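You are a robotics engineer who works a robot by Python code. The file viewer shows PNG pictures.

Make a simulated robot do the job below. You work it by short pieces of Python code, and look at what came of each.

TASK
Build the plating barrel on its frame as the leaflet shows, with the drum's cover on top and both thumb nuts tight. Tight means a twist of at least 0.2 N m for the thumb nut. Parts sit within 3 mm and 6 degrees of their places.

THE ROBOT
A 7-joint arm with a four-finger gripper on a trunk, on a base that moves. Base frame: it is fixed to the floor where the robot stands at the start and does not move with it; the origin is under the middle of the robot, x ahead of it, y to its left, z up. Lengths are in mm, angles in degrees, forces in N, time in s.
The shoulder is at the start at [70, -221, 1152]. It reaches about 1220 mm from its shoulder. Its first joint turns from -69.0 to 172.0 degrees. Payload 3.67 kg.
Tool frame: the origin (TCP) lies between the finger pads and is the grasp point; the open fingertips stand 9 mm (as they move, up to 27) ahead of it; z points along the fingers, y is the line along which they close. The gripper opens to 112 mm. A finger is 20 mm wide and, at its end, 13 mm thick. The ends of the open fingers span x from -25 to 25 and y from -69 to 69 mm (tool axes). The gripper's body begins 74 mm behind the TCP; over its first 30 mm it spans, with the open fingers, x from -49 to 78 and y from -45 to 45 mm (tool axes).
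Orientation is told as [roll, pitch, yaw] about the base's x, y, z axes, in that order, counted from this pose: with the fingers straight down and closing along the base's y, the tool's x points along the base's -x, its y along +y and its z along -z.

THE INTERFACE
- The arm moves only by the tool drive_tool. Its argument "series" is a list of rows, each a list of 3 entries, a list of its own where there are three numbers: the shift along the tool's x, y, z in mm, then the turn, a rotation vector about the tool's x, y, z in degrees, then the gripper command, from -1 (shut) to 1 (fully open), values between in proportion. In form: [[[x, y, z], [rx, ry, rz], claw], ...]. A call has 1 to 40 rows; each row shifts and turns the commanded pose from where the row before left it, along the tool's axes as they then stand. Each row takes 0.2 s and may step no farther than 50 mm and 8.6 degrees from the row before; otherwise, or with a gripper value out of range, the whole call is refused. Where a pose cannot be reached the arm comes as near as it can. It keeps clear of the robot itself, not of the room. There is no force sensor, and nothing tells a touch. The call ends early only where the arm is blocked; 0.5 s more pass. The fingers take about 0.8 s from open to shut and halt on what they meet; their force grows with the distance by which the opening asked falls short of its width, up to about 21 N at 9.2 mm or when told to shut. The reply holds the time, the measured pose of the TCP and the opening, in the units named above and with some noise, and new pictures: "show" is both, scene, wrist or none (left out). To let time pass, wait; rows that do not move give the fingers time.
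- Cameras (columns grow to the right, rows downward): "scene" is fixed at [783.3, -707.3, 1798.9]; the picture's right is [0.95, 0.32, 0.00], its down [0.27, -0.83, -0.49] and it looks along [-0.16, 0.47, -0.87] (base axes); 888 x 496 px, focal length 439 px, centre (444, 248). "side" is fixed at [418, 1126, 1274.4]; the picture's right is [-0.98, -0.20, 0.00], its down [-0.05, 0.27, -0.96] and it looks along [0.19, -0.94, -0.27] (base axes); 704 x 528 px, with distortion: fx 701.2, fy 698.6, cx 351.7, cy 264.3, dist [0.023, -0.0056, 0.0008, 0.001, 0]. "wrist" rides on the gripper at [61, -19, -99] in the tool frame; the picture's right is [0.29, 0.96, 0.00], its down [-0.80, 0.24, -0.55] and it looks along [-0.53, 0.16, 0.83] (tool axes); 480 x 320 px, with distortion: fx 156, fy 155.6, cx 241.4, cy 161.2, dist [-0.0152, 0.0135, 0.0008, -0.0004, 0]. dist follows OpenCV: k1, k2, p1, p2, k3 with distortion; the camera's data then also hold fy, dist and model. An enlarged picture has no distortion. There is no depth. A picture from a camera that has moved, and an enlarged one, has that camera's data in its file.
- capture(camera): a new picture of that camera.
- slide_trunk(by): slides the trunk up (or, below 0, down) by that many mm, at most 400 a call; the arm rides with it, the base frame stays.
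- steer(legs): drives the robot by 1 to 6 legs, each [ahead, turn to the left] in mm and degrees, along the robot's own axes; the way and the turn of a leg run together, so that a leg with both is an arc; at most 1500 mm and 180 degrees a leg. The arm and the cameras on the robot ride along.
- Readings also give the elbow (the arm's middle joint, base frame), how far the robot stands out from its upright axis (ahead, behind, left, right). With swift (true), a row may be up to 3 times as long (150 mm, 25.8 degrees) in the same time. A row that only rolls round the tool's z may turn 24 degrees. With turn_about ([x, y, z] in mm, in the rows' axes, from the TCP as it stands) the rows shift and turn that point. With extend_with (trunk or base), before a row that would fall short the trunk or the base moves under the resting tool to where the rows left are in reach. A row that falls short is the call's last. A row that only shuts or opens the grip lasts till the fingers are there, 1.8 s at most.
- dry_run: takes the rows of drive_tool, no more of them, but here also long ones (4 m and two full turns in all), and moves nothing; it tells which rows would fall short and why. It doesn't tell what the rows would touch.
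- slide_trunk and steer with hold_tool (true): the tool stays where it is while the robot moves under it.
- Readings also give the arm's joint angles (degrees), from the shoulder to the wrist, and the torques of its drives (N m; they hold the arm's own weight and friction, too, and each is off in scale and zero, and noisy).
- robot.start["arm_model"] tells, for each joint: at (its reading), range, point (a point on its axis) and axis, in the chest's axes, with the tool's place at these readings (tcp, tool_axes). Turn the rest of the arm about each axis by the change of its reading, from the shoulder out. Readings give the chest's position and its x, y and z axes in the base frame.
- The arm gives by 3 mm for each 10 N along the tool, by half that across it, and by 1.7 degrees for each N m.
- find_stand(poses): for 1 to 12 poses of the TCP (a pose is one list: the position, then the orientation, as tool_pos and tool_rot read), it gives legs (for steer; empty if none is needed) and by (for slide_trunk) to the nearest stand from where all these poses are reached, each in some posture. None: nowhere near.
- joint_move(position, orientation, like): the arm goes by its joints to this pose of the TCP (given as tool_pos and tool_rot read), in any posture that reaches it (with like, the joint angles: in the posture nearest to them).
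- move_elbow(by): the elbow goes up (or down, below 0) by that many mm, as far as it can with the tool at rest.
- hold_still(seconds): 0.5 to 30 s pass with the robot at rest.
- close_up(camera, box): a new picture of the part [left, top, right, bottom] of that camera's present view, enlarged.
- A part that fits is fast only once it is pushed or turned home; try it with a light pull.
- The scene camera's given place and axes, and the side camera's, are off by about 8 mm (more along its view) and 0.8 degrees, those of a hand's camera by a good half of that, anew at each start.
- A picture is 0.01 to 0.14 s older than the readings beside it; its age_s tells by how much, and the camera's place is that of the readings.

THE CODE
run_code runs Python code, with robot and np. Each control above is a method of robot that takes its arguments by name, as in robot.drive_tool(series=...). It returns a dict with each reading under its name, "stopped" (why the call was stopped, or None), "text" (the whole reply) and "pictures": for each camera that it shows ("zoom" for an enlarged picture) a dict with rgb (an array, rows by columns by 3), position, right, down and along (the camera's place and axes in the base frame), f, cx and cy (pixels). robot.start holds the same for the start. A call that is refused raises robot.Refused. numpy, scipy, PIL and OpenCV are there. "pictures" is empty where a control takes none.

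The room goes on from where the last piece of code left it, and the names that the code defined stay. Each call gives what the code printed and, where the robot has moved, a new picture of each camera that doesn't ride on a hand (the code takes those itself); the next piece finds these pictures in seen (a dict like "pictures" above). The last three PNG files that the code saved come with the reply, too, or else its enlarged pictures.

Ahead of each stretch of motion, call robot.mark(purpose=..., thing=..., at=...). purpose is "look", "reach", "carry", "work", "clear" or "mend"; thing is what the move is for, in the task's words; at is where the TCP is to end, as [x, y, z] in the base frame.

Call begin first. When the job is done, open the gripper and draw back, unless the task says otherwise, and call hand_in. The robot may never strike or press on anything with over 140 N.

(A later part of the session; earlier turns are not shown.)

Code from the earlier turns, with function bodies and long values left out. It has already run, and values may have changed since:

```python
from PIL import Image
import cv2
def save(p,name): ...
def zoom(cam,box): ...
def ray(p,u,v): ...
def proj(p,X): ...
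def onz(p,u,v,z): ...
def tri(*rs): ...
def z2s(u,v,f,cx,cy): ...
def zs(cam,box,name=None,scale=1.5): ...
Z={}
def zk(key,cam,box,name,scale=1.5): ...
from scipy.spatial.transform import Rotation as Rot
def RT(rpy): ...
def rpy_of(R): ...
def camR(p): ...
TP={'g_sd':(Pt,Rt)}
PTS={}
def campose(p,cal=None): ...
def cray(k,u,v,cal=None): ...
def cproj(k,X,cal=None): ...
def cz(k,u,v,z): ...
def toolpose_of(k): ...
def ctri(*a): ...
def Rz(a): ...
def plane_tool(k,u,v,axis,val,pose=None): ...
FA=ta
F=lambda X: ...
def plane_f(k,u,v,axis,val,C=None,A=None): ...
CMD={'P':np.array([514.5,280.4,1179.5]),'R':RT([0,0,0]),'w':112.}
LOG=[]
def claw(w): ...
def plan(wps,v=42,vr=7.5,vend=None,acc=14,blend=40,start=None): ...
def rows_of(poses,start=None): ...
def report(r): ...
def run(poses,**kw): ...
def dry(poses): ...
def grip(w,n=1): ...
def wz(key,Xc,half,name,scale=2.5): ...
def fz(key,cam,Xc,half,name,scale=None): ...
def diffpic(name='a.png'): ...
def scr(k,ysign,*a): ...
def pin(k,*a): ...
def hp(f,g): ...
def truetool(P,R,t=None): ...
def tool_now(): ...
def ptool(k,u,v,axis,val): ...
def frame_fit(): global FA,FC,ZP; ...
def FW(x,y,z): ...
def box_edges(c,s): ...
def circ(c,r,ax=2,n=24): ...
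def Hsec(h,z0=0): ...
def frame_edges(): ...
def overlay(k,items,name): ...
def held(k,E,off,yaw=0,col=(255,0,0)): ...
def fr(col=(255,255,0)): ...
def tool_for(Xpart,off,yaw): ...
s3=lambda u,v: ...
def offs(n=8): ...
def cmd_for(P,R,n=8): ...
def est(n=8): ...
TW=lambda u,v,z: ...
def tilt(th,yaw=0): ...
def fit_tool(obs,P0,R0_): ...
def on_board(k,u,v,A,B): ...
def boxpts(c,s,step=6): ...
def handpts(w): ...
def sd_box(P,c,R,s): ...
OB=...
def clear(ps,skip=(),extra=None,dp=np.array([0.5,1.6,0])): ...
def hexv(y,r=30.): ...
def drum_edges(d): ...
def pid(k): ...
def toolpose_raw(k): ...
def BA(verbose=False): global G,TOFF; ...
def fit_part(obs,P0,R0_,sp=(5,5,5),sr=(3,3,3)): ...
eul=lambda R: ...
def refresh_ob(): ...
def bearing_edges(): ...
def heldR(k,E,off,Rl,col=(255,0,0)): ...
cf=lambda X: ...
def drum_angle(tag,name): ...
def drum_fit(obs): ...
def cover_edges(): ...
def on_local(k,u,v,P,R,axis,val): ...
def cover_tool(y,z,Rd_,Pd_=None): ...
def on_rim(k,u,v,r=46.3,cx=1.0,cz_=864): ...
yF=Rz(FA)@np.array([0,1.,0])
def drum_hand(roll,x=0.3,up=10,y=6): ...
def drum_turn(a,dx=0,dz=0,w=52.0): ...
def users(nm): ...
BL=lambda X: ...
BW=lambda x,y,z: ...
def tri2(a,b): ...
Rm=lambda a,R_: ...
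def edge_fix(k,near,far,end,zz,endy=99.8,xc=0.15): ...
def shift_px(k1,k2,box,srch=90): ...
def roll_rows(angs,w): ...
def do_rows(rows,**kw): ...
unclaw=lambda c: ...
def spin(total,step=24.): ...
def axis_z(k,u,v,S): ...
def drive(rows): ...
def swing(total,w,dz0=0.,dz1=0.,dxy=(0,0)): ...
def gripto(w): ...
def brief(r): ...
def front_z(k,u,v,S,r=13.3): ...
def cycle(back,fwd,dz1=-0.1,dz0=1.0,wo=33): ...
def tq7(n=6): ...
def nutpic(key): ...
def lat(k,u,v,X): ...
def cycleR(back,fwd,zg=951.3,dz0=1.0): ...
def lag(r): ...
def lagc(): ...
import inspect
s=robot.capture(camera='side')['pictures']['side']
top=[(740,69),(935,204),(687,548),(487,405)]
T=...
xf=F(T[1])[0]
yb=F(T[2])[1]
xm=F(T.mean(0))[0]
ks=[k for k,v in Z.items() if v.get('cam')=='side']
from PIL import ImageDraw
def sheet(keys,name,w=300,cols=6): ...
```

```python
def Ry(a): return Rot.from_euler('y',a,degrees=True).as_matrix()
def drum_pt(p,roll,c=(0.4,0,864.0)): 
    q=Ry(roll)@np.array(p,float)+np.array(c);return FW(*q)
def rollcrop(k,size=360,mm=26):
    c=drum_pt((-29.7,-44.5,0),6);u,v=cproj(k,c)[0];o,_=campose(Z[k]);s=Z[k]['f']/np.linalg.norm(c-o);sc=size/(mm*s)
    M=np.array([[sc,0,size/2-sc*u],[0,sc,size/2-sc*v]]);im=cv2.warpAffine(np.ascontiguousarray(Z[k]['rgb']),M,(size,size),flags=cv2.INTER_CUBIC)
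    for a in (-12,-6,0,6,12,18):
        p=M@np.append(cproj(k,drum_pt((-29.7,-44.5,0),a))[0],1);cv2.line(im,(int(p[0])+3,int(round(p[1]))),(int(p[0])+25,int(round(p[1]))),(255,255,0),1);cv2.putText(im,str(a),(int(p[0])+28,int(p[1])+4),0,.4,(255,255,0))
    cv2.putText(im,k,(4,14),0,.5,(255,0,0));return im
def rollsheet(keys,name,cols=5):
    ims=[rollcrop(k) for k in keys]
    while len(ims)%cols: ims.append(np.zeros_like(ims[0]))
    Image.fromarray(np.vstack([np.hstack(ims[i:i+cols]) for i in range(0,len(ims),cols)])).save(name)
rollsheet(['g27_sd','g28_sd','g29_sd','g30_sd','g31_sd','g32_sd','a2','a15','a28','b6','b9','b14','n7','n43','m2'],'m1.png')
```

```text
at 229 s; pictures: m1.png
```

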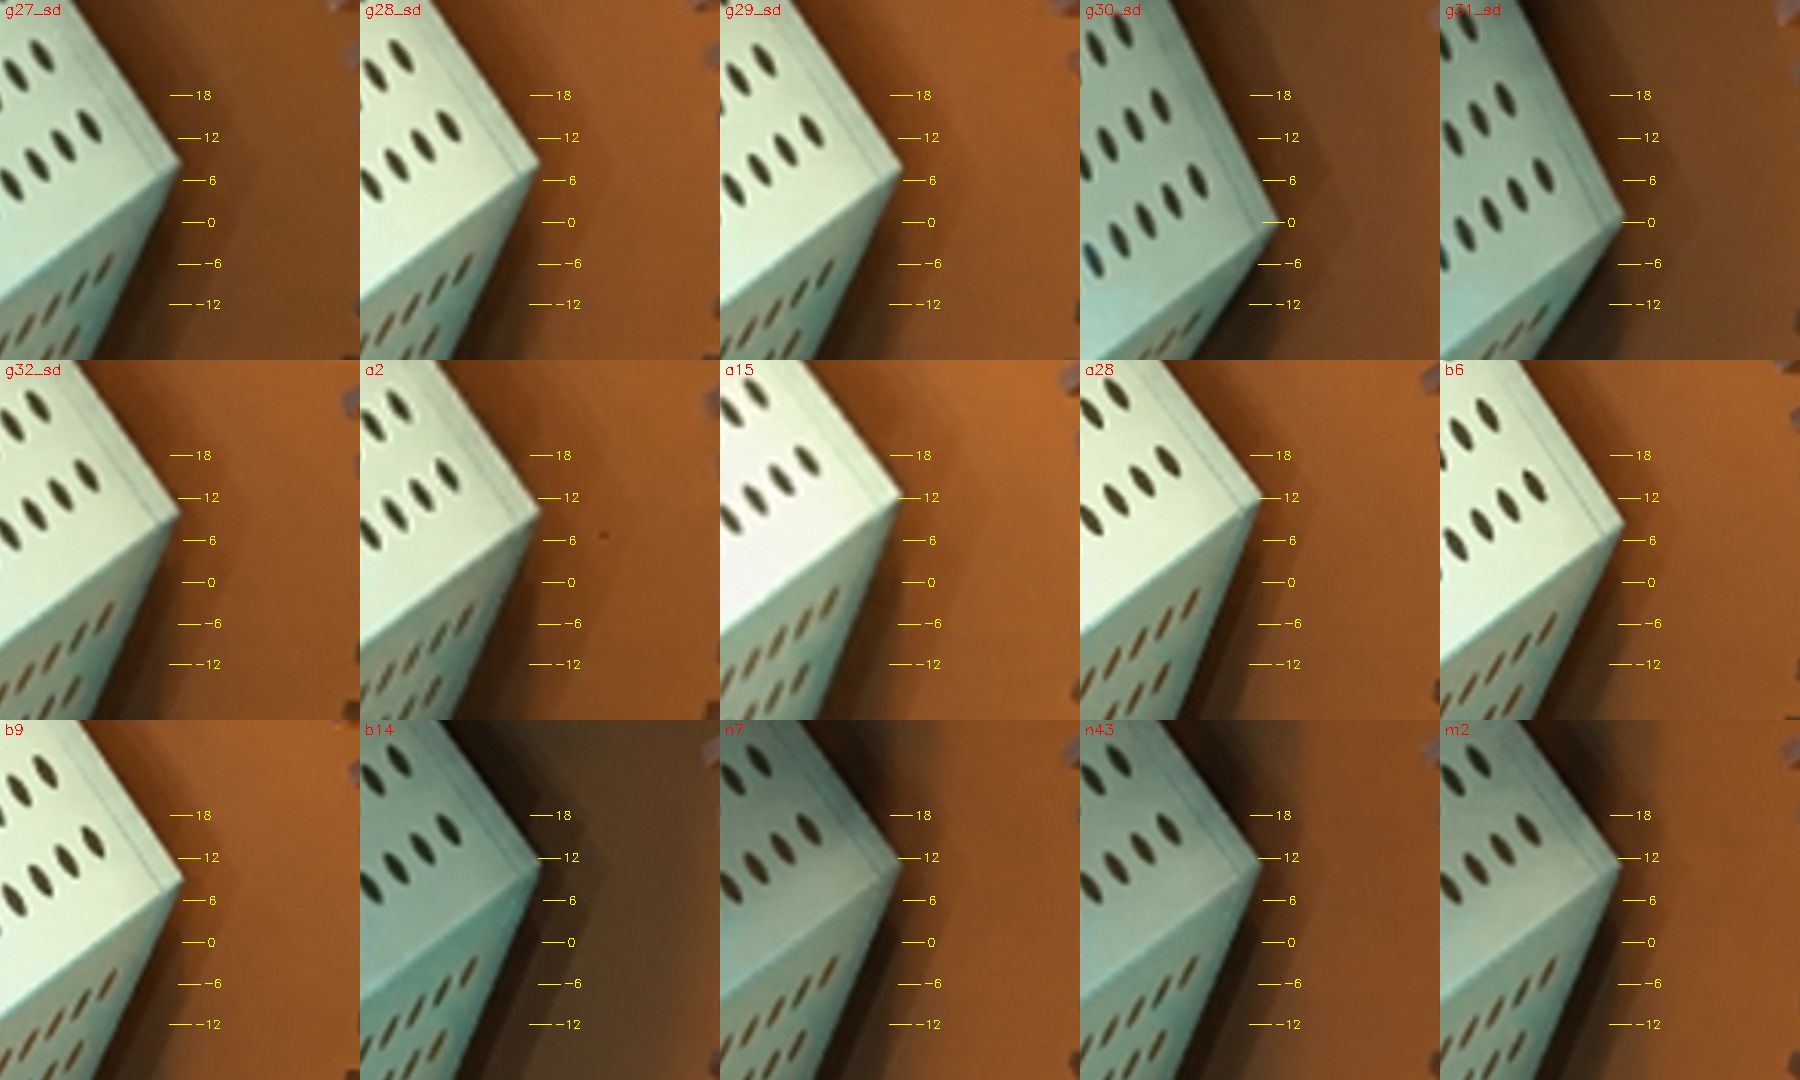

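```python
def shaftcrop(k,size=360,mm=24):
    c=FW(0,95,864);u,v=cproj(k,c)[0];o,_=campose(Z[k]);s=Z[k]['f']/np.linalg.norm(c-o);sc=size/(mm*s)
    M=np.array([[sc,0,size/2-sc*u],[0,sc,size/2-sc*v]]);im=cv2.warpAffine(np.ascontiguousarray(Z[k]['rgb']),M,(size,size),flags=cv2.INTER_CUBIC)
    raw=im.copy()
    for d in (-90,0,90): 
        cv2.line(im,(size//2+d,0),(size//2+d,size),(255,0,0),1);cv2.line(im,(0,size//2+d),(size,size//2+d),(255,0,0),1)
    cv2.putText(im,k,(4,14),0,.5,(255,255,0));return im,raw
keys=['g22_sd','g23_sd','g24_sd','g27_sd','g28_sd','g30_sd','g31_sd','g32_sd','a15','a23','a28','a31','a32','a35','a36','a37','b6','b9','n43','m2']
ims=[shaftcrop(k)[0] for k in keys]
Image.fromarray(np.vstack([np.hstack(ims[i:i+5]) for i in range(0,len(ims),5)])).save('m1.png')
```

```text
at 229 s; pictures: m1.png
```

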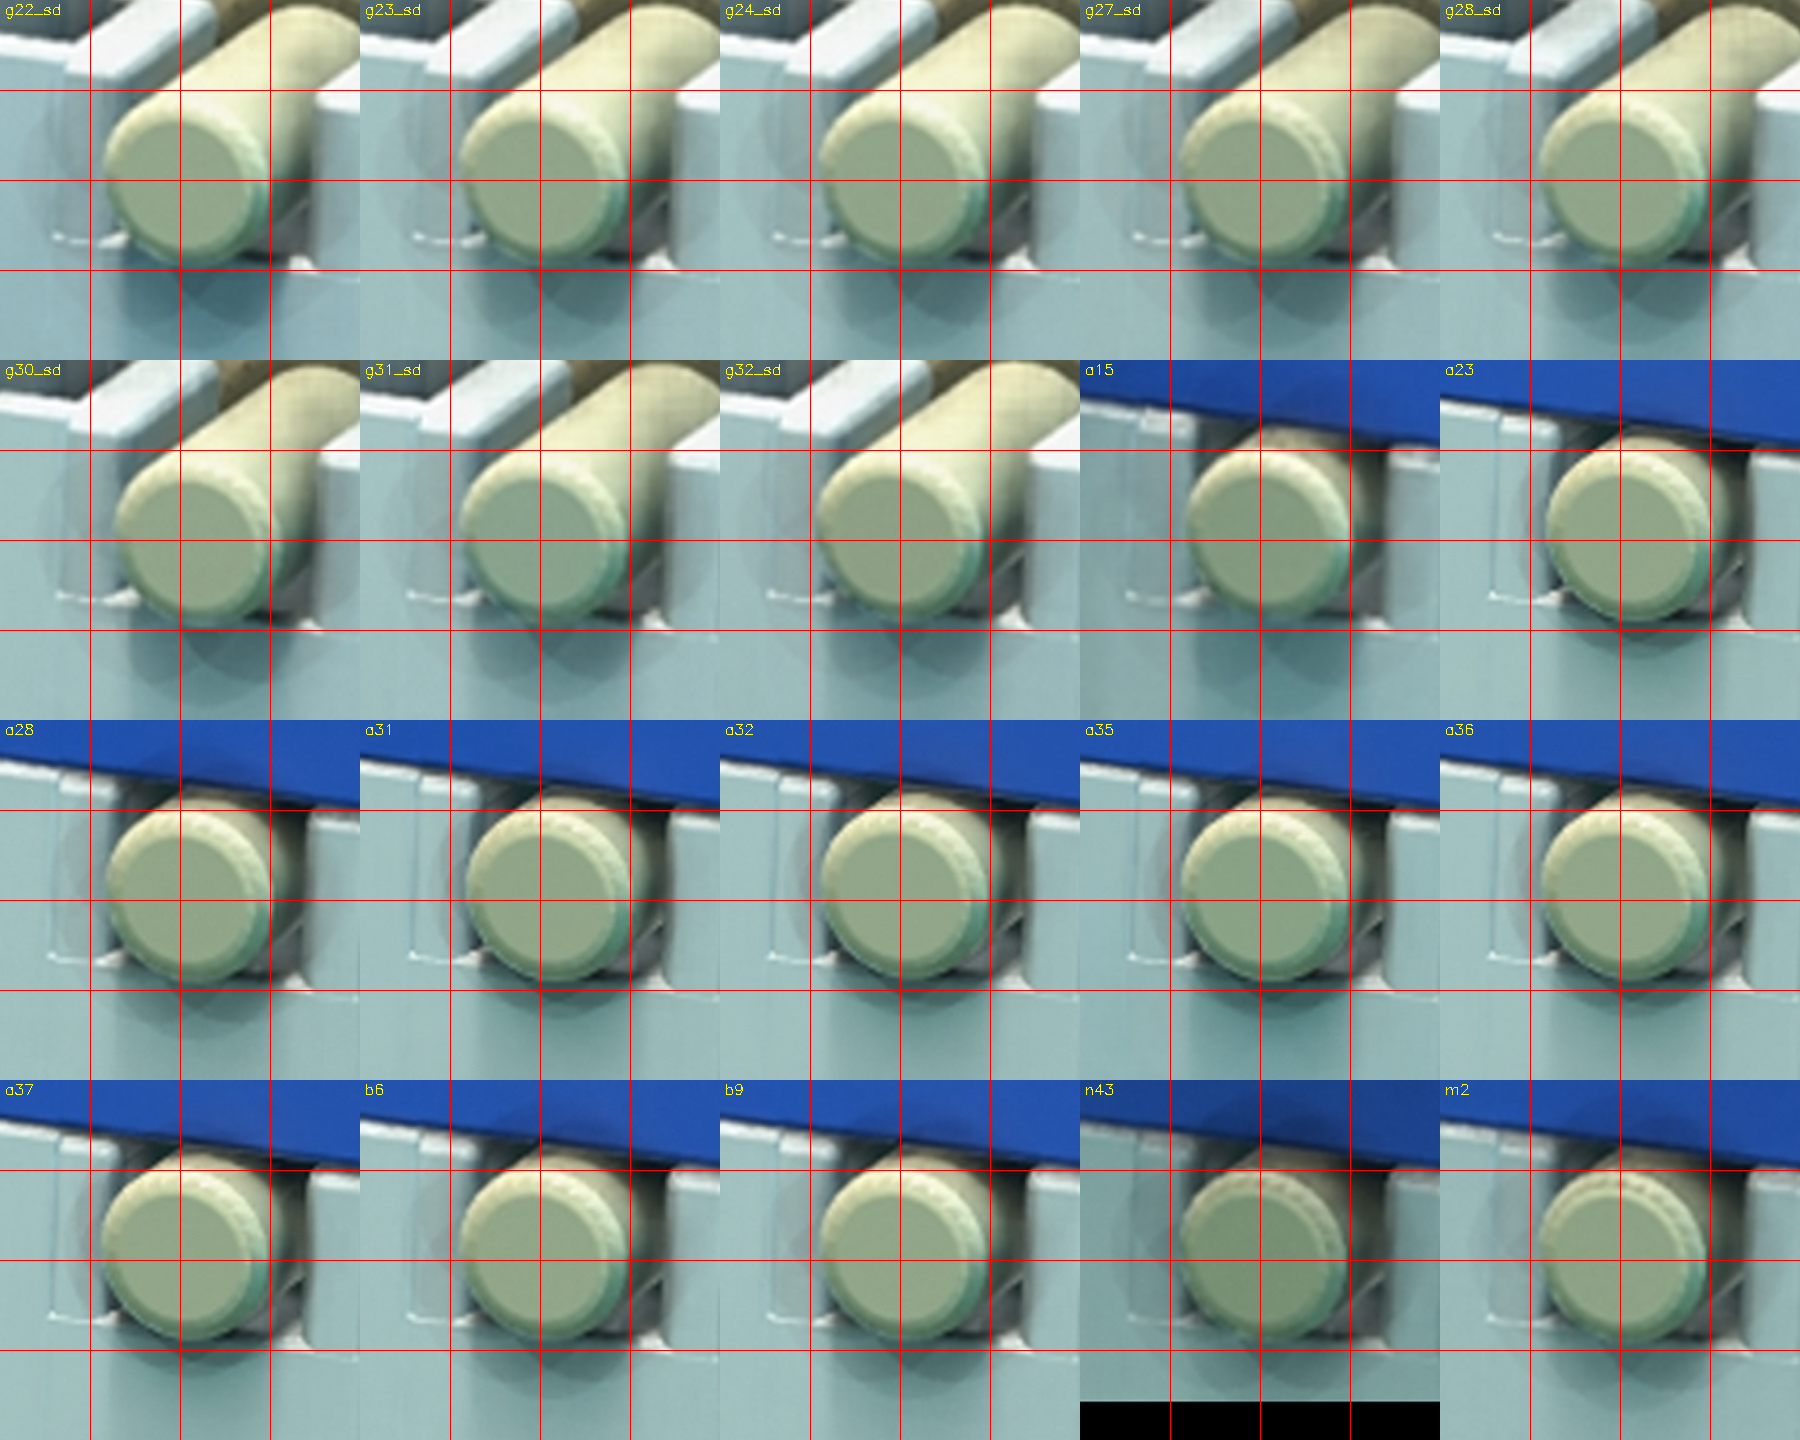

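```python
def tof(k):
    if k not in TP: return None
    d=[np.linalg.norm(l['Pw']-TP[k][0]) for l in LOG];i=int(np.argmin(d));return i,LOG[i]['t'],round(d[i],2),LOG[i]['op']
for k in ['g21_sd','g22_sd','g23_sd','g24_sd','g26_sd','g27_sd','g28_sd','g29_sd','g30_sd','g31_sd','g32_sd','a2','a4','a6','a8','a10','a12','a15','a28','a30','a31','a32','a33','a35','a36','a37','b2','b5','b6','b9','b11','b14','b16']: print(k,tof(k))
for i,l in enumerate(LOG[:75]): print(i,l['t'],l['cP'],l['op'])
ks=list(Z.keys());print(ks[ks.index('g21_sd'):ks.index('n1')])
```

```text
g21_sd (21, 49.0, np.float64(0.0), 59.6)
g22_sd (22, 50.0, np.float64(0.0), 59.6)
g23_sd (23, 50.6, np.float64(0.0), 73.9)
g24_sd (24, 51.4, np.float64(0.0), 73.9)
g26_sd (26, 56.9, np.float64(0.0), 27.8)
g27_sd (27, 57.7, np.float64(0.0), 12.1)
g28_sd (28, 62.5, np.float64(0.0), 12.1)
g29_sd (29, 63.4, np.float64(0.0), 12.1)
g30_sd (30, 65.3, np.float64(0.0), 12.1)
g31_sd (31, 68.8, np.float64(0.0), 17.1)
g32_sd (32, 78.5, np.float64(0.0), 33.5)
a2 (32, 78.5, np.float64(0.0), 33.5)
a4 (33, 79.1, np.float64(0.0), 19.5)
a6 (34, 82.4, np.float64(0.0), 19.5)
a8 (35, 82.9, np.float64(0.0), 19.5)
a10 (36, 84.0, np.float64(0.0), 19.5)
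a12 (37, 85.2, np.float64(0.0), 19.5)
a15 (39, 88.4, np.float64(0.0), 32.7)
a28 (44, 95.0, np.float64(0.0), 22.5)
a30 (45, 98.9, np.float64(0.0), 74.8)
a31 (45, 98.9, np.float64(0.0), 74.8)
a32 (47, 100.7, np.float64(0.0), 59.0)
a33 (47, 100.7, np.float64(0.0), 59.0)
a35 (48, 101.1, np.float64(0.0), 59.0)
a36 (49, 101.8, np.float64(0.0), 74.0)
a37 (49, 101.8, np.float64(0.0), 74.0)
b2 (49, 101.8, np.float64(0.0), 74.0)
b5 (50, 105.1, np.float64(0.0), 70.0)
b6 (50, 105.1, np.float64(0.0), 70.0)
b9 (51, 105.6, np.float64(0.0), 59.5)
b11 (52, 108.4, np.float64(0.0), 59.5)
b14 (53, 109.5, np.float64(0.0), 59.5)
b16 (54, 110.4, np.float64(0.0), 59.5)
0 3.5 [901.3 254.  882. ] 41.8
1 5.5 [829.91 264.93 835.57] 33.8
2 6.5 [811.82 266.47 835.25] 30.0
3 7.1 [811.82 266.47 835.25] 19.2
4 11.7 [ 526.94 -296.93  972.48] 19.2
5 13.1 [ 528.08 -295.24  946.27] 19.2
6 14.2 [ 527.6  -295.53  934.27] 19.2
7 15.5 [ 527.6  -295.53  880.54] 19.2
8 20.1 [ 937.46 -217.99  902.  ] 23.8
9 21.9 [ 976.75 -229.77  863.85] 55.9
10 23.1 [1001.16 -234.58  837.49] 55.9
11 24.5 [1001.16 -234.58  837.49] 36.2
12 27.9 [ 819.98 -186.33  840.79] 36.2
13 28.6 [ 819.98 -186.33  837.09] 46.1
14 32.6 [ 822.35 -187.29  834.02] 33.4
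15 33.3 [ 822.35 -187.29  834.02] 19.1
16 37.7 [ 486.06 -450.04  946.37] 19.1
17 38.6 [ 486.42 -450.24  934.37] 19.1
18 39.8 [ 486.42 -450.24  880.7 ] 19.1
19 44.9 [ 714.87 -308.89  857.17] 77.6
20 45.6 [ 714.87 -308.89  857.17] 59.6
21 49.0 [ 503.3  -383.53  892.07] 59.6
22 50.0 [ 502.85 -382.89  873.07] 59.6
23 50.6 [ 502.85 -382.89  873.07] 73.9
24 51.4 [ 502.85 -382.89  873.07] 73.9
25 52.4 [ 502.85 -382.89  873.07] 73.9
26 56.9 [757.66  85.93 833.22] 27.8
27 57.7 [757.66  85.93 833.22] 12.1
28 62.5 [ 517.43 -368.16  925.23] 12.1
29 63.4 [ 515.73 -368.53  918.99] 12.1
30 65.3 [ 507.66 -366.38  920.61] 12.1
31 68.8 [ 507.66 -366.38  920.61] 17.1
32 78.5 [ 695.26 -119.79  851.39] 33.5
33 79.1 [ 695.26 -119.79  851.39] 19.5
34 82.4 [ 527.79 -295.58  962.2 ] 19.5
35 82.9 [ 527.9  -297.47  959.4 ] 19.5
36 84.0 [ 527.18 -297.28  945.1 ] 19.5
37 85.2 [ 527.18 -296.98  920.9 ] 19.5
38 85.8 [ 527.18 -296.98  920.9 ] 25.6
39 88.4 [ 595.31 -232.82  851.92] 32.7
40 89.2 [ 595.31 -232.82  851.92] 18.7
41 92.2 [ 487.47 -451.24  961.9 ] 18.7
42 93.5 [ 487.46 -450.87  945.4 ] 18.7
43 94.1 [ 487.38 -451.16  936.9 ] 18.7
44 95.0 [ 487.38 -451.16  936.9 ] 22.5
45 98.9 [ 509.45 -368.58  873.14] 74.8
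46 99.5 [ 509.45 -368.58  873.14] 59.0
47 100.7 [ 508.61 -368.35  873.13] 59.0
48 101.1 [ 508.49 -368.32  872.33] 59.0
49 101.8 [ 508.49 -368.32  872.33] 74.0
50 105.1 [ 678.3  -544.61  832.23] 70.0
51 105.6 [ 678.3  -544.61  832.23] 59.5
52 108.4 [ 507.59 -370.32  948.75] 59.5
53 109.5 [ 508.17 -370.47  937.65] 59.5
54 110.4 [ 507.84 -370.13  926.45] 59.5
55 111.0 [ 507.84 -370.13  926.45] 69.3
56 114.6 [ 662.82 -183.68  831.  ] 40.6
57 115.2 [ 662.82 -183.68  831.  ] 23.1
58 118.5 [ 505.47 -290.85  962.27] 23.1
59 119.2 [ 504.45 -288.1   960.87] 23.1
60 120.3 [ 504.1  -288.62  956.67] 23.1
61 120.8 [ 504.27 -288.57  954.67] 23.1
62 124.4 [ 504.27 -288.57  954.67] 23.1
63 128.6 [ 504.27 -288.57  954.37] 33.0
64 129.7 [ 504.03 -289.43  949.77] 24.3
65 133.4 [ 504.02 -289.43  948.47] 23.9
66 150.5 [ 504.02 -289.43  946.97] 23.1
67 158.5 [ 504.02 -289.43  946.17] 23.9
68 159.3 [ 504.02 -289.43  946.17] 23.9
69 164.1 [ 504.02 -289.43  946.37] 23.3
70 165.4 [ 504.02 -289.43  946.07] 23.3
71 167.6 [ 504.02 -289.43  946.07] 23.3
72 168.4 [ 504.02 -289.43  946.07] 23.3
73 169.1 [ 504.02 -289.43  946.07] 23.7
74 174.6 [734.94 317.55 831.2 ] 39.9
['g21_sd', 'g21_sc', 'w22f', 'g22_sd', 'g22_sc', 'g23_sd', 'c2_sd', 'c2_sc', 'w23', 'w24', 'g24_sd', 'w25', 'w26', 'g26_sd', 'w27', 'g27_sd', 'g27_sc', 'w28', 'g28_sd', 'g28_sc', 'g29_sd', 'w29', 'g30_sd', 'w30', 'g31_sd', 'w31', 'w32', 'g32_sd', 'g32_sc', 'a1', 'a2', 'a3', 'a4', 'a5', 'a6', 'a7', 'a8', 'a9', 'a10', 'a11', 'a12', 'a13', 'a14', 'a15', 'a16', 'a17', 'a18', 'a19', 'a20', 'a21', 'a22', 'a23', 'a24', 'a25', 'a26', 'a27', 'a28', 'a29', 'a30', 'a31', 'a32', 'a33', 'a34', 'a35', 'a36', 'a37', 'b1', 'b2', 'b3', 'b5', 'b6', 'b7', 'b8', 'b9', 'b10', 'b11', 'b12', 'b13', 'b14', 'b15', 'b16', 'b17']
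at 229 s; pictures: none, as the robot has not moved
```

```python
OB['nutR']=(np.array([506.9,-456.05,921.7]),Rz(FA),(27,27,12))
MC=np.array([546.35,-570.06,830.2])
OB['motor']=(MC,Rz(FA),(35,55,36));OB['pinion']=(MC+Rz(FA)@np.array([0,-38,2.]),Rz(FA),(57,8,57))
G=MC+Rz(FA)@np.array([0,-2,0.]);G[2]=854.5;G=G-np.array([0,1.0,0])
Rg=RT([-0.15,0,-104.8])
st=dict(P=CMD['P'].copy(),R=CMD['R'].copy(),w=34.)
wps=[(CMD['P']+[0,0,30],None,38,22),(np.array([G[0]-4,G[1]+12,960]),Rg,50),(G+[0,0,40],Rg,50),(G,Rg,50,22)]
ps=plan(wps,start=st,blend=30);print(len(ps));clear(ps)
for p in ps: print(p[0],round(p[2],1))
```

```text
9
clear {'postsR': (27.7, 0), 'studR': (15.9, 0), 'gearF': (24.9, 0), 'motor': (7.1, 8), 'bridgeF': (19.7, 0), 'rimF': (16.8, 0), 'nutR': (8.4, 0), 'pinion': (7.6, 7)}
[ 505.56 -456.3   961.22] 35.9
[ 507.92 -463.09  975.22] 38.7
[ 518.16 -492.66  971.29] 42.2
[ 531.63 -531.55  964.86] 46.6
[ 541.6  -560.41  947.2 ] 50.0
[ 544.73 -569.69  912.53] 50.0
[ 545.73 -572.68  887.58] 50.0
[ 545.83 -572.99  866.1 ] 50.0
[ 545.83 -572.99  854.5 ] 50.0
at 229 s; pictures: none, as the robot has not moved
```

```python
robot.mark(purpose='clear',thing='thumb nut',at=(CMD['P']+[0,0,25]).tolist())
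r=gripto(34)
ps=plan(wps,blend=30)
dry(ps)
robot.mark(purpose='reach',thing='motor',at=G.tolist())
r=run(ps)
wz('m4',MC+[0,0,15],90,'m1.png',2.5)
fz('m5','scene',[543,-580,845],50,'m2.png',1.5)
fz('m6','side',FW(0,-30,890),45,'m3.png',1.8)
```

```text
9 rows; every row is in reach
t 231.4 stopped None | cmd [ 545.83 -572.99  854.5 ] [  -0.15    0.   -104.8 ] 50.0
  read [547.1, -571.6, 852.1] [0.0, 0.2, -104.6] open 49.9 | by cam [ 547.6  -571.07  854.04] [  -0.08    0.13 -104.72]
  q [139.7, 90.9, 31.8, 115.5, 85.8, 82.7, -50.1] tq [19.2, -28.88, 19.92, 1.27, 0.24, 0.3, 0.02] elbow [100.3, -744.2, 1138.1] chest [-0.1, -0.5, 1151.9]
m4 1032.5 602.75 496.0 (1200, 800)
m5 5829.299999999999 1848.6999999999998 -1408.1 (1332, 744)
m6 9698.4 -710.42 657.22 (1267, 945)
at 231 s; pictures: scene, side, m1.png, m2.png, m3.png
```

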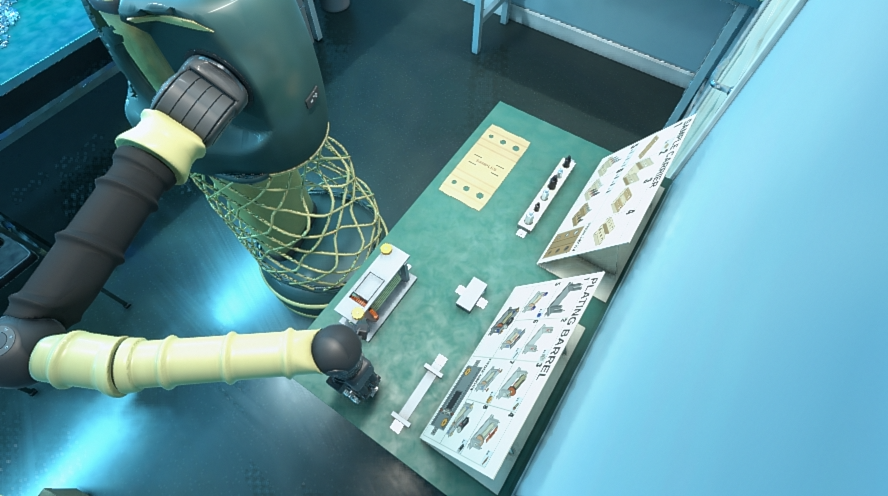

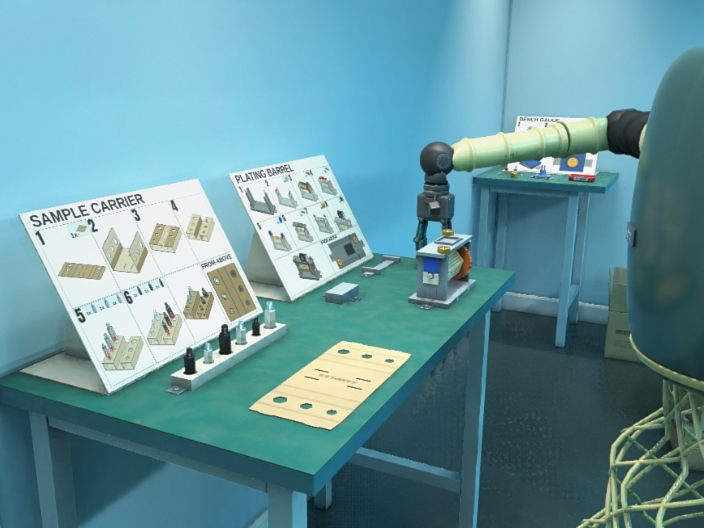

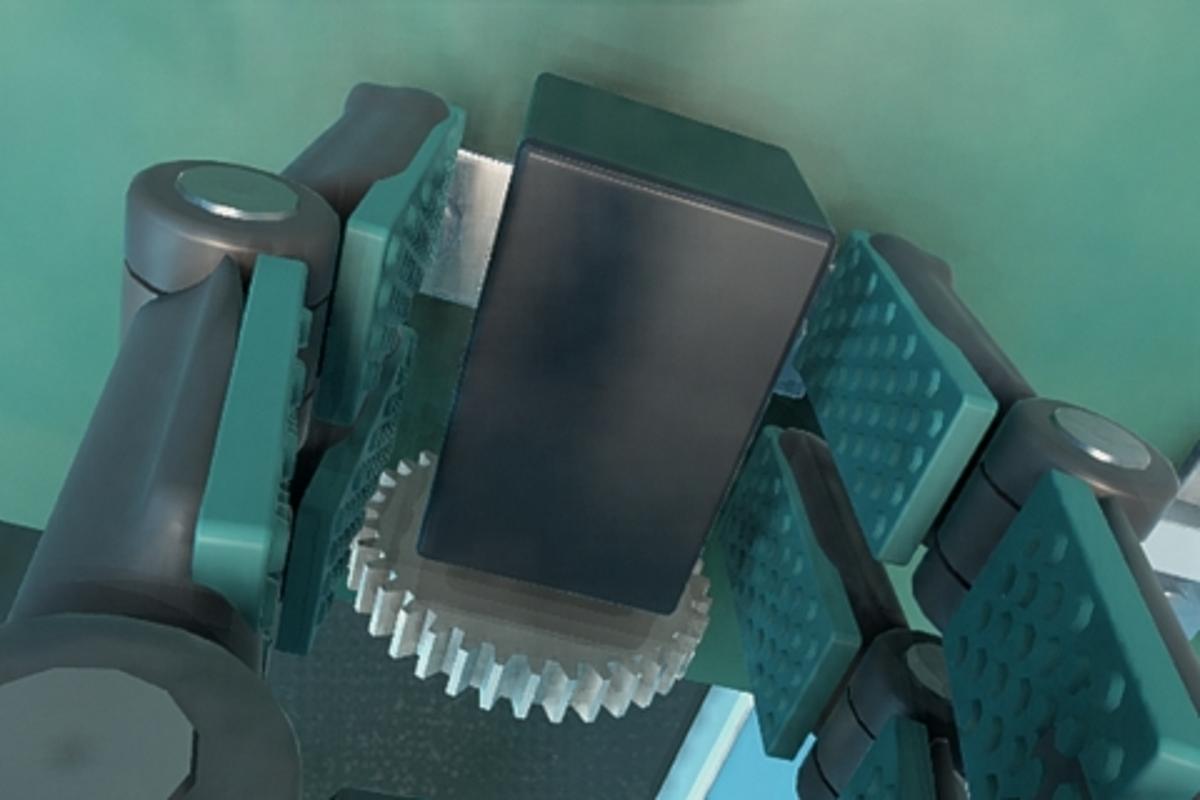

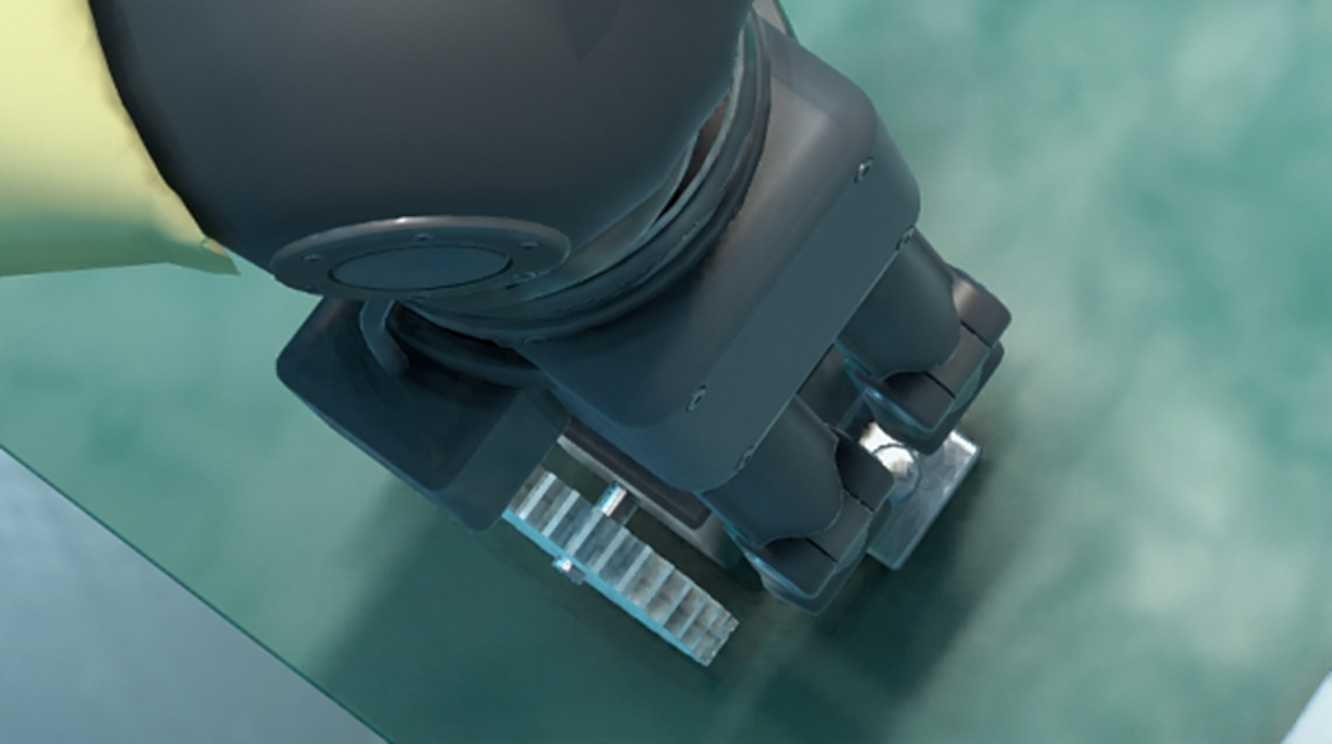

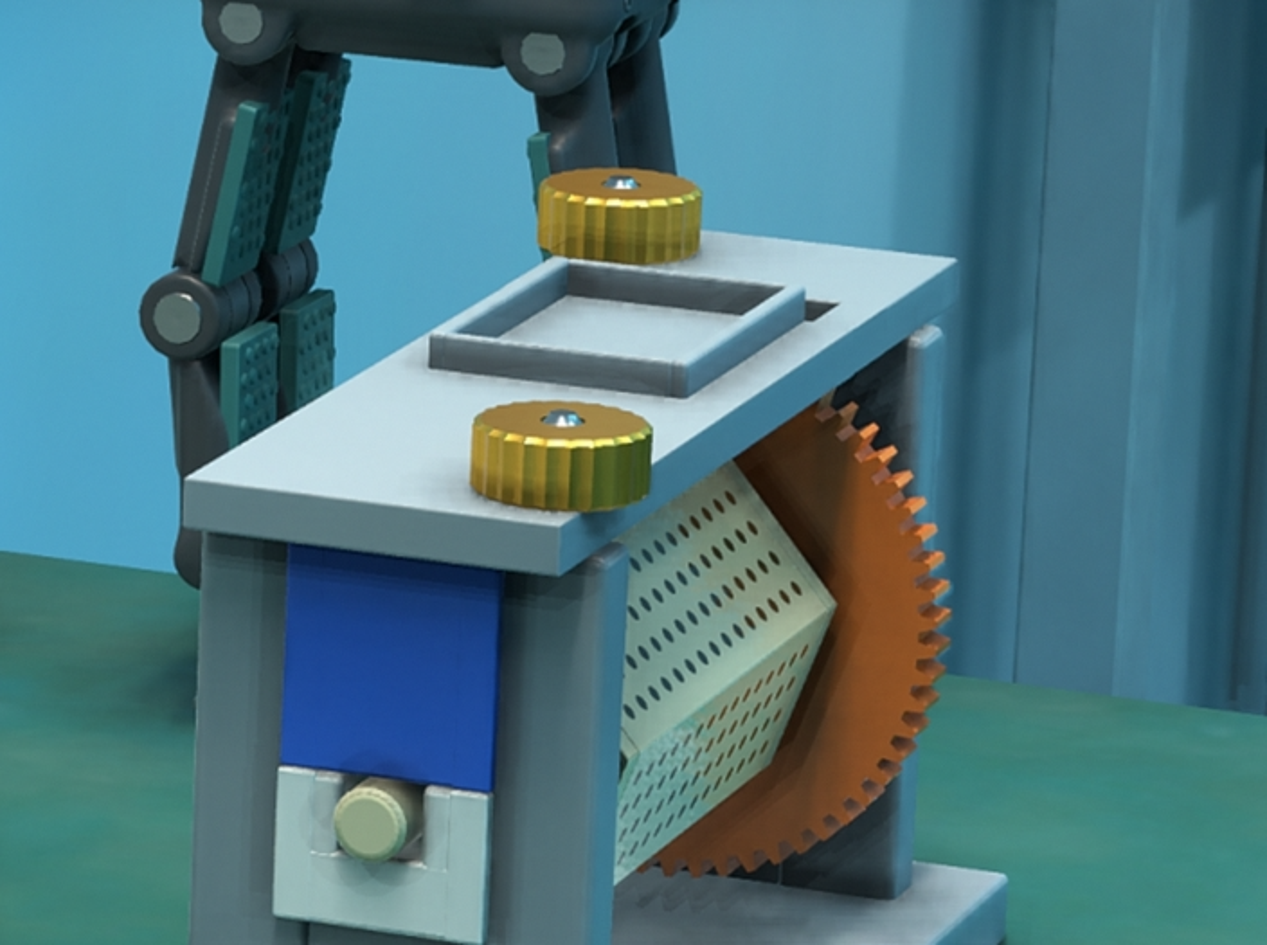

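```python
P_,R_=tool_now();print(P_,rpy_of(R_))
zt=P_[2]-848.2
for n,(u,v) in dict(nl=(521,141),fl=(836,235),fr=(676,614),nr=(418,555)).items(): print(n,ptool('m4',u,v,2,zt))
print('bottom',ptool('m4',541,72,0,ptool('m4',521,141,2,zt)[0]),ptool('m4',787,149,0,ptool('m4',836,235,2,zt)[0]))
fz('m7','scene',FW(0,-28,916),34,'m1.png',1.5)
fz('m8','scene',FW(0,-53,912),14,'m2.png',1.5)
wz('m9',FW(0,-53,880),120,'m3.png',2.5)
```

```text
[ 546.92 -570.93  854.02] [  -0.08    0.08 -104.73]
nl [ 28.92 -18.21   5.82]
fl [29.19 16.66  5.82]
fr [-25.62  17.44   5.82]
nr [-25.99 -17.96   5.82]
bottom [ 28.92 -17.91  40.68] [29.19 16.49 40.21]
m7 8590.650000000001 2213.05 -450.04999999999995 (1332, 744)
m8 10530.45 2730.25 -863.75 (1332, 744)
m9 777.0 1184.75 806.5 (1200, 800)
at 231 s; pictures: m1.png, m2.png, m3.png
```

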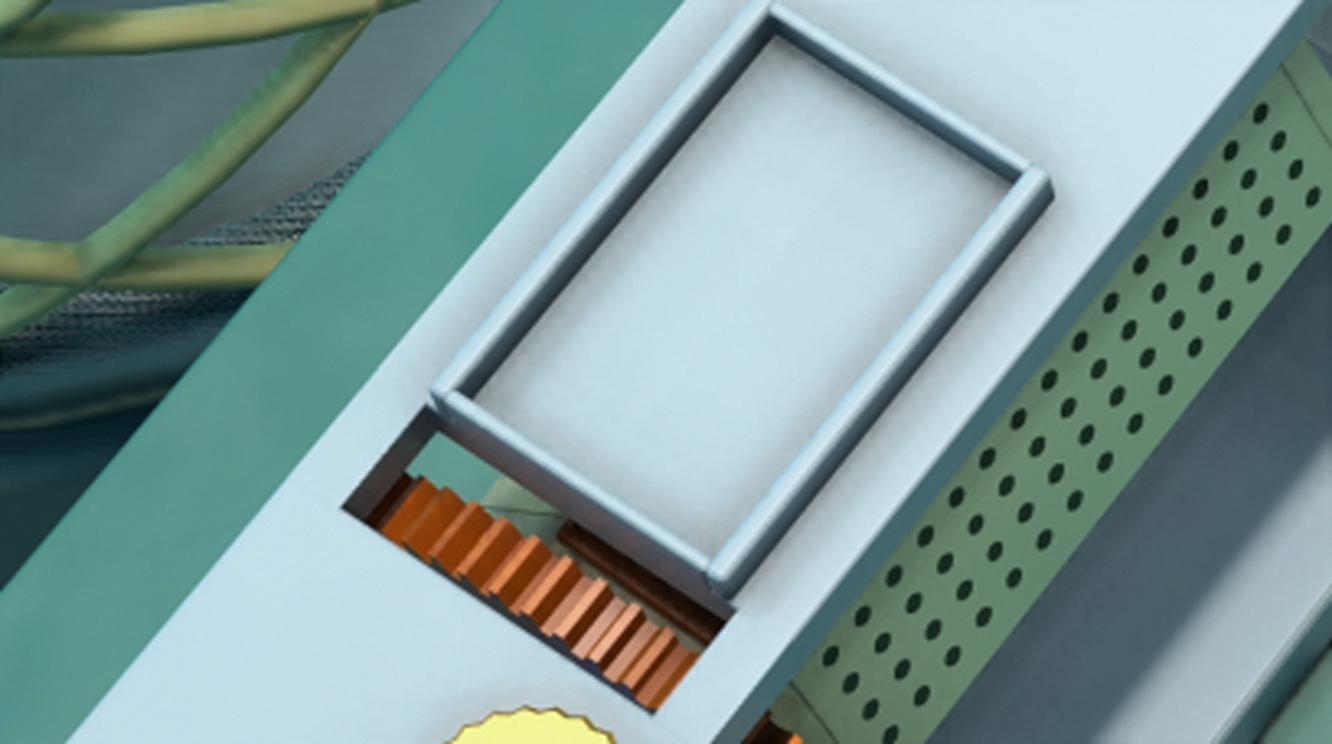

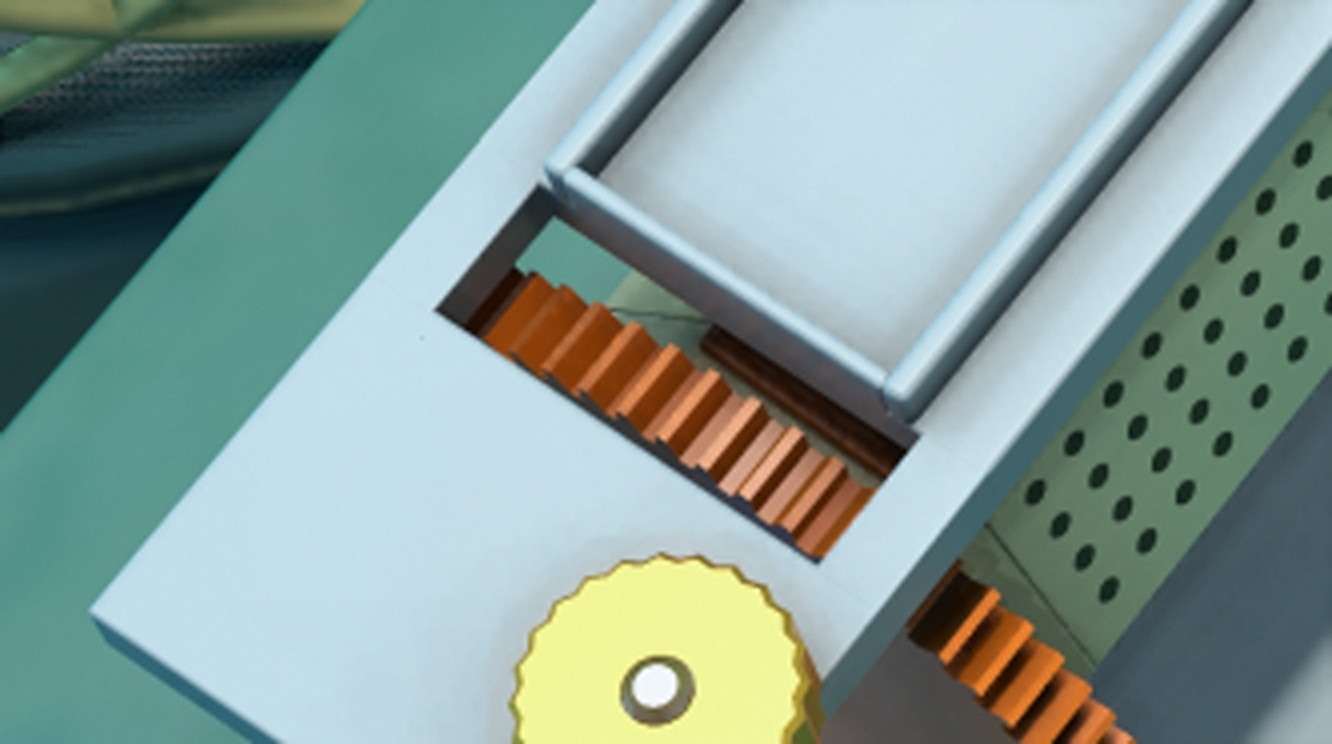

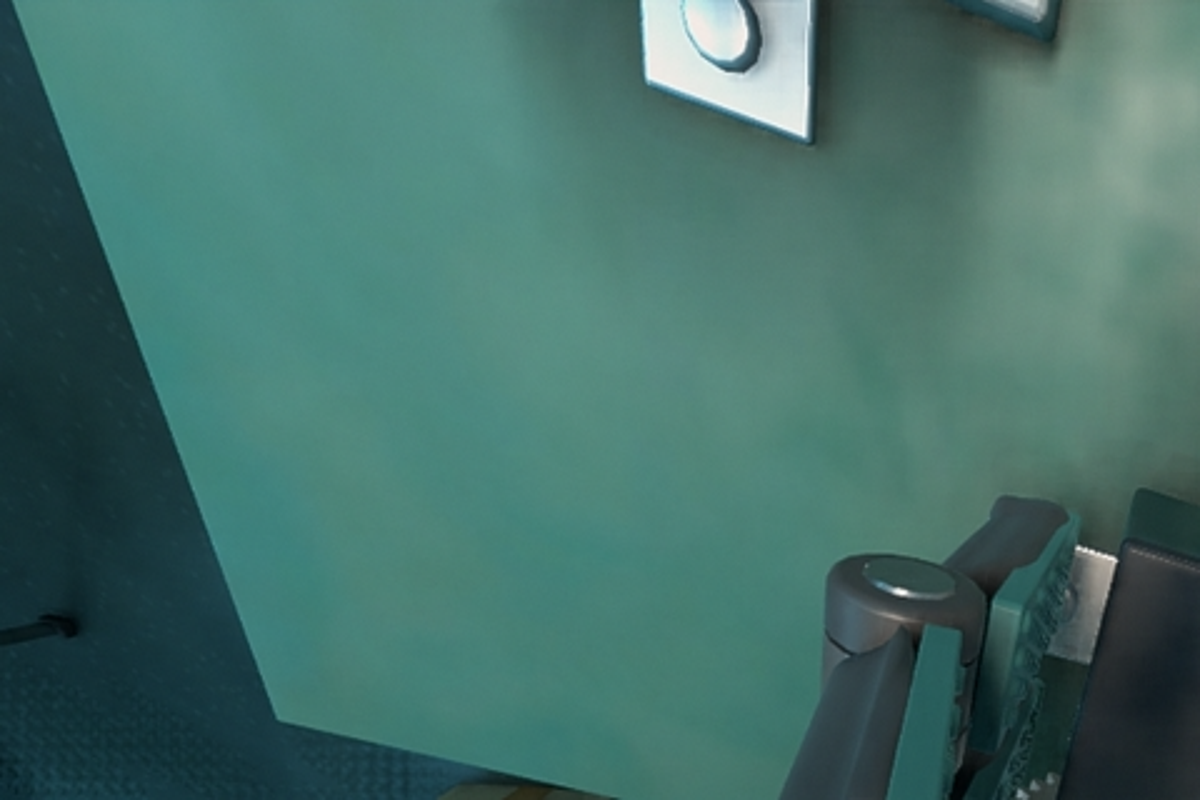

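```python
print('floor nl',plane_f('m7',778,38,2,916),'near edge',plane_f('m7',472,398,2,916),'left edge',plane_f('m7',1008,183,2,916))
print('rim top inner: nl',plane_f('m7',773,15,2,921.5),'fl',plane_f('m7',1020,178,2,921.5),'fr',plane_f('m7',712,562,2,921.5),'nr',plane_f('m7',458,390,2,921.5))
print('slot',plane_f('m8',436,312,2,916),plane_f('m8',820,565,2,916),plane_f('m8',921,435,2,916),plane_f('m8',540,184,2,916))
print('teeth +y ends',[plane_f('m8',u,v,1,-49.2) for u,v in [(632,324),(672,346),(714,371),(755,399),(795,429),(835,459)]])
print('tooth ends',plane_f('m8',714,371,2,909.5),plane_f('m8',661,437,2,909.5))
robot.mark(purpose='reach',thing='motor',at=CMD['P'].tolist())
r=gripto(0);report(r)
wz('m10',MC+[0,0,15],70,'m1.png',2.5)
```

```text
floor nl [-17.37  13.37 916.  ] near edge [-18.2  -41.69 916.  ] left edge [ 16.21  13.44 916.  ]
rim top inner: nl [-17.38  13.73 921.5 ] fl [ 19.07  13.06 921.5 ] fr [ 19.12 -43.63 921.5 ] nr [-17.83 -43.12 921.5 ]
slot [-21.85 -60.46 916.  ] [ 23.17 -60.32 916.  ] [ 22.94 -45.26 916.  ] [-22.01 -45.22 916.  ]
teeth +y ends [array([ -9.96, -49.2 , 906.38]), array([ -4.86, -49.2 , 907.88]), array([  0.32, -49.2 , 908.8 ]), array([  5.11, -49.2 , 908.48]), array([  9.58, -49.2 , 907.25]), array([ 14.05, -49.2 , 906.01])]
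tooth ends [  0.6  -49.36 909.5 ] [  0.65 -57.18 909.5 ]
t 232.4 stopped None | cmd [ 545.83 -572.99  854.5 ] [  -0.15    0.   -104.8 ] 0.0
  read [547.4, -572.5, 852.8] [0.0, 0.3, -104.6] open 35.8 | by cam [ 546.52 -570.45  854.5 ] [   0.04    0.3  -104.77]
  q [139.7, 91.0, 31.9, 115.5, 85.8, 82.7, -50.1] tq [18.14, -27.82, 18.24, 2.09, 0.61, 0.19, -0.02] elbow [97.3, -741.1, 1138.9] chest [-0.3, -0.6, 1152.0]
m10 1331.25 595.0 519.0 (1200, 800)
at 232 s; pictures: scene, side, m1.png
```

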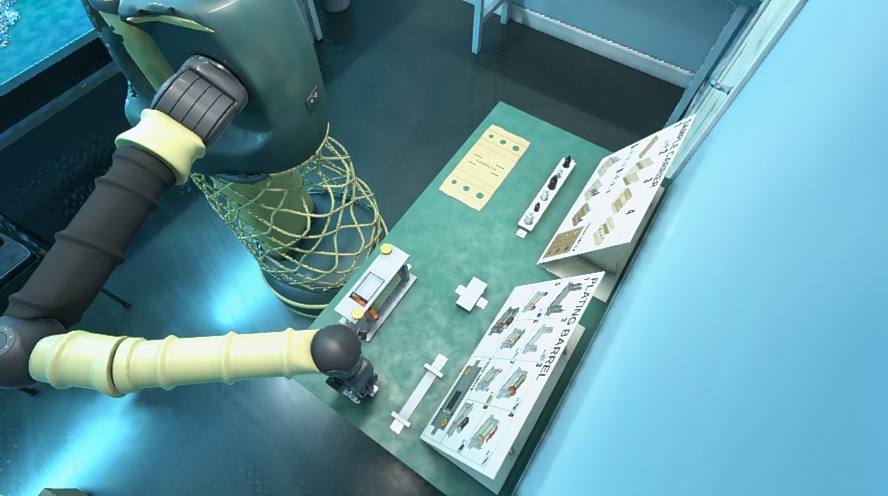

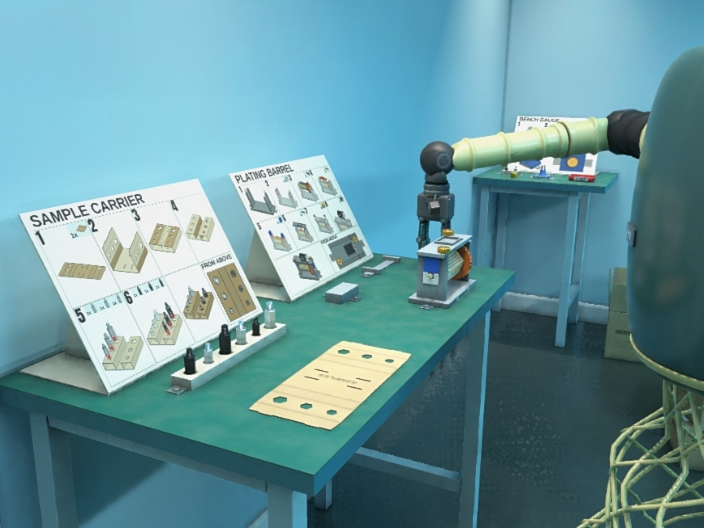

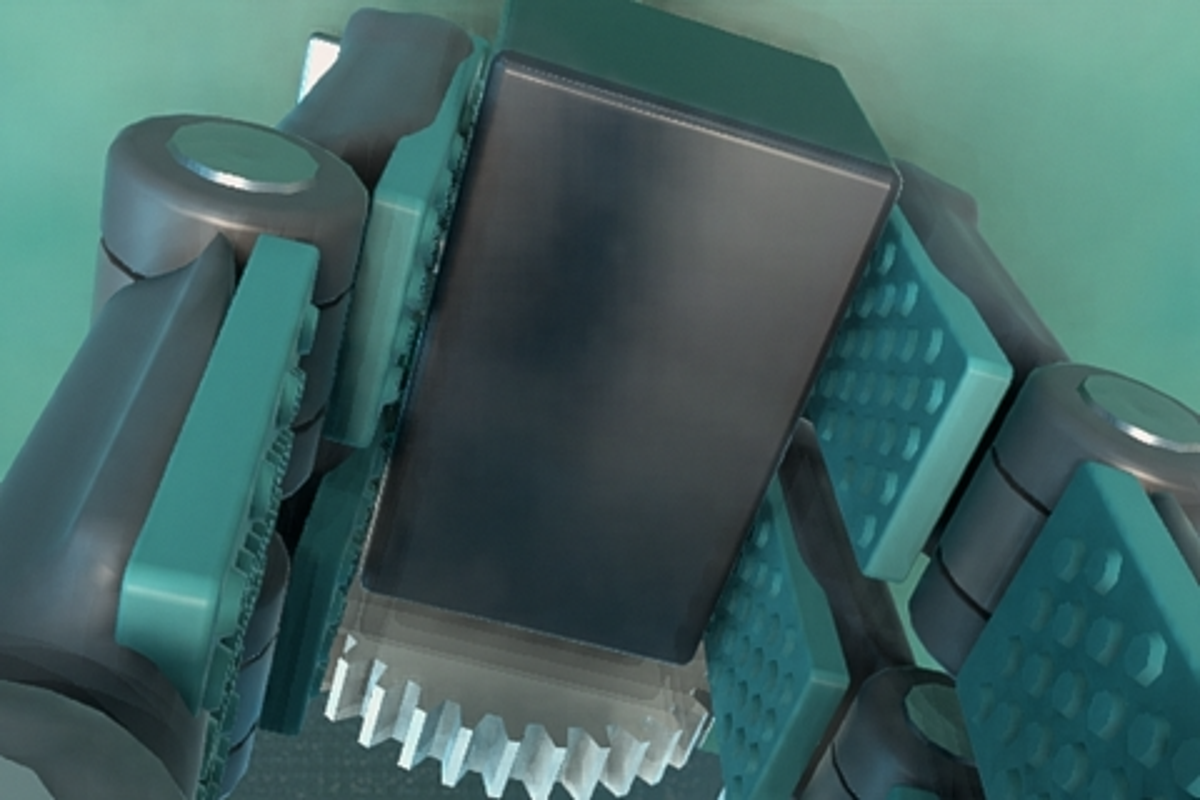

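```python
zt=5.9
T=np.array([ptool('m10',u,v,2,zt) for u,v in [(494,52),(901,175),(689,665),(362,588)]]);print(T,T.mean(0))
print('bottom fl',ptool('m10',833,64,0,T[1][0]))
mc_t=np.array([T.mean(0)[0],T.mean(0)[1],zt+18])
ang=np.linspace(0,2*np.pi,48,endpoint=False)
pin=np.array([[mc_t[0]-38+dx,mc_t[1]+rr*np.cos(a),mc_t[2]-2+rr*np.sin(a)] for a in ang for dx in(-4,4) for rr in (28.5,)])
MOT=np.vstack([boxpts(mc_t,(56,36,36),4),pin])
PK=FW(0.6,-15.0,916.0)
Rp=RT([-0.15,0,-105.0])
H=PK-Rp@np.array([mc_t[0],mc_t[1],0]);H[2]=916+8.7+zt+36
Hc=H+np.array([-0.5,-1.3,0.3]);print(H,Hc)
P0=CMD['P'].copy()
wps=[(P0+[0,0,25],None,None,25),(P0+[-2,10,125],None,None),(np.array([*(Hc[:2]-yF[:2]*45),1006]),Rp,None),(Hc+[0,0,30],Rp,None,30),(Hc,Rp,None,14)]
ps=plan(wps,blend=35);print(len(ps))
fine=plan(wps,blend=35,v=6,acc=2)
clear(fine[:-3],skip=('motor','pinion'),extra=(MOT,36))
for p in ps: print(p[0],F(p[0]))
dry(ps)
```

```text
[[ 29.7  -18.05   5.9 ]
 [ 29.89  16.84   5.9 ]
 [-24.91  17.15   5.9 ]
 [-25.02 -17.64   5.9 ]] [ 2.41 -0.42  5.9 ]
bottom fl [29.89 16.29 40.43]
[ 502.3 -390.   966.6] [ 501.8 -391.3  966.9]
12
clear {'table': (7.1, 0), 'postsR': (24.2, 51), 'studR': (21.1, 51), 'gearF': (16.9, 51), 'bridgeF': (11.7, 51), 'rimF': (7.9, 51), 'nutR': (9.9, 51)}
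[ 545.83 -572.99  868.13] [  90.31 -182.97  868.13]
[ 545.55 -571.57  893.76] [  89.67 -181.66  893.76]
[ 544.8  -567.81  931.3 ] [  87.97 -178.23  931.3 ]
[ 541.99 -559.25  967.89] [  83.05 -170.68  967.89]
[ 530.91 -532.11  985.88] [  65.34 -147.32  985.88]
[ 515.27 -494.72  993.61] [  40.58 -115.24  993.61]
[ 499.67 -457.45 1001.31] [  15.89  -83.26 1001.31]
[ 493.44 -427.05 1003.66] [   2.02  -55.49 1003.66]
[ 499.09 -401.44  998.86] [  0.87 -29.29 998.86]
[ 501.5  -392.4   990.37] [  0.87 -19.93 990.37]
[ 501.8  -391.3   977.54] [  0.87 -18.8  977.54]
[ 501.8 -391.3  966.9] [  0.87 -18.8  966.9 ]
12 rows; every row is in reach
at 232 s; pictures: scene, side
```

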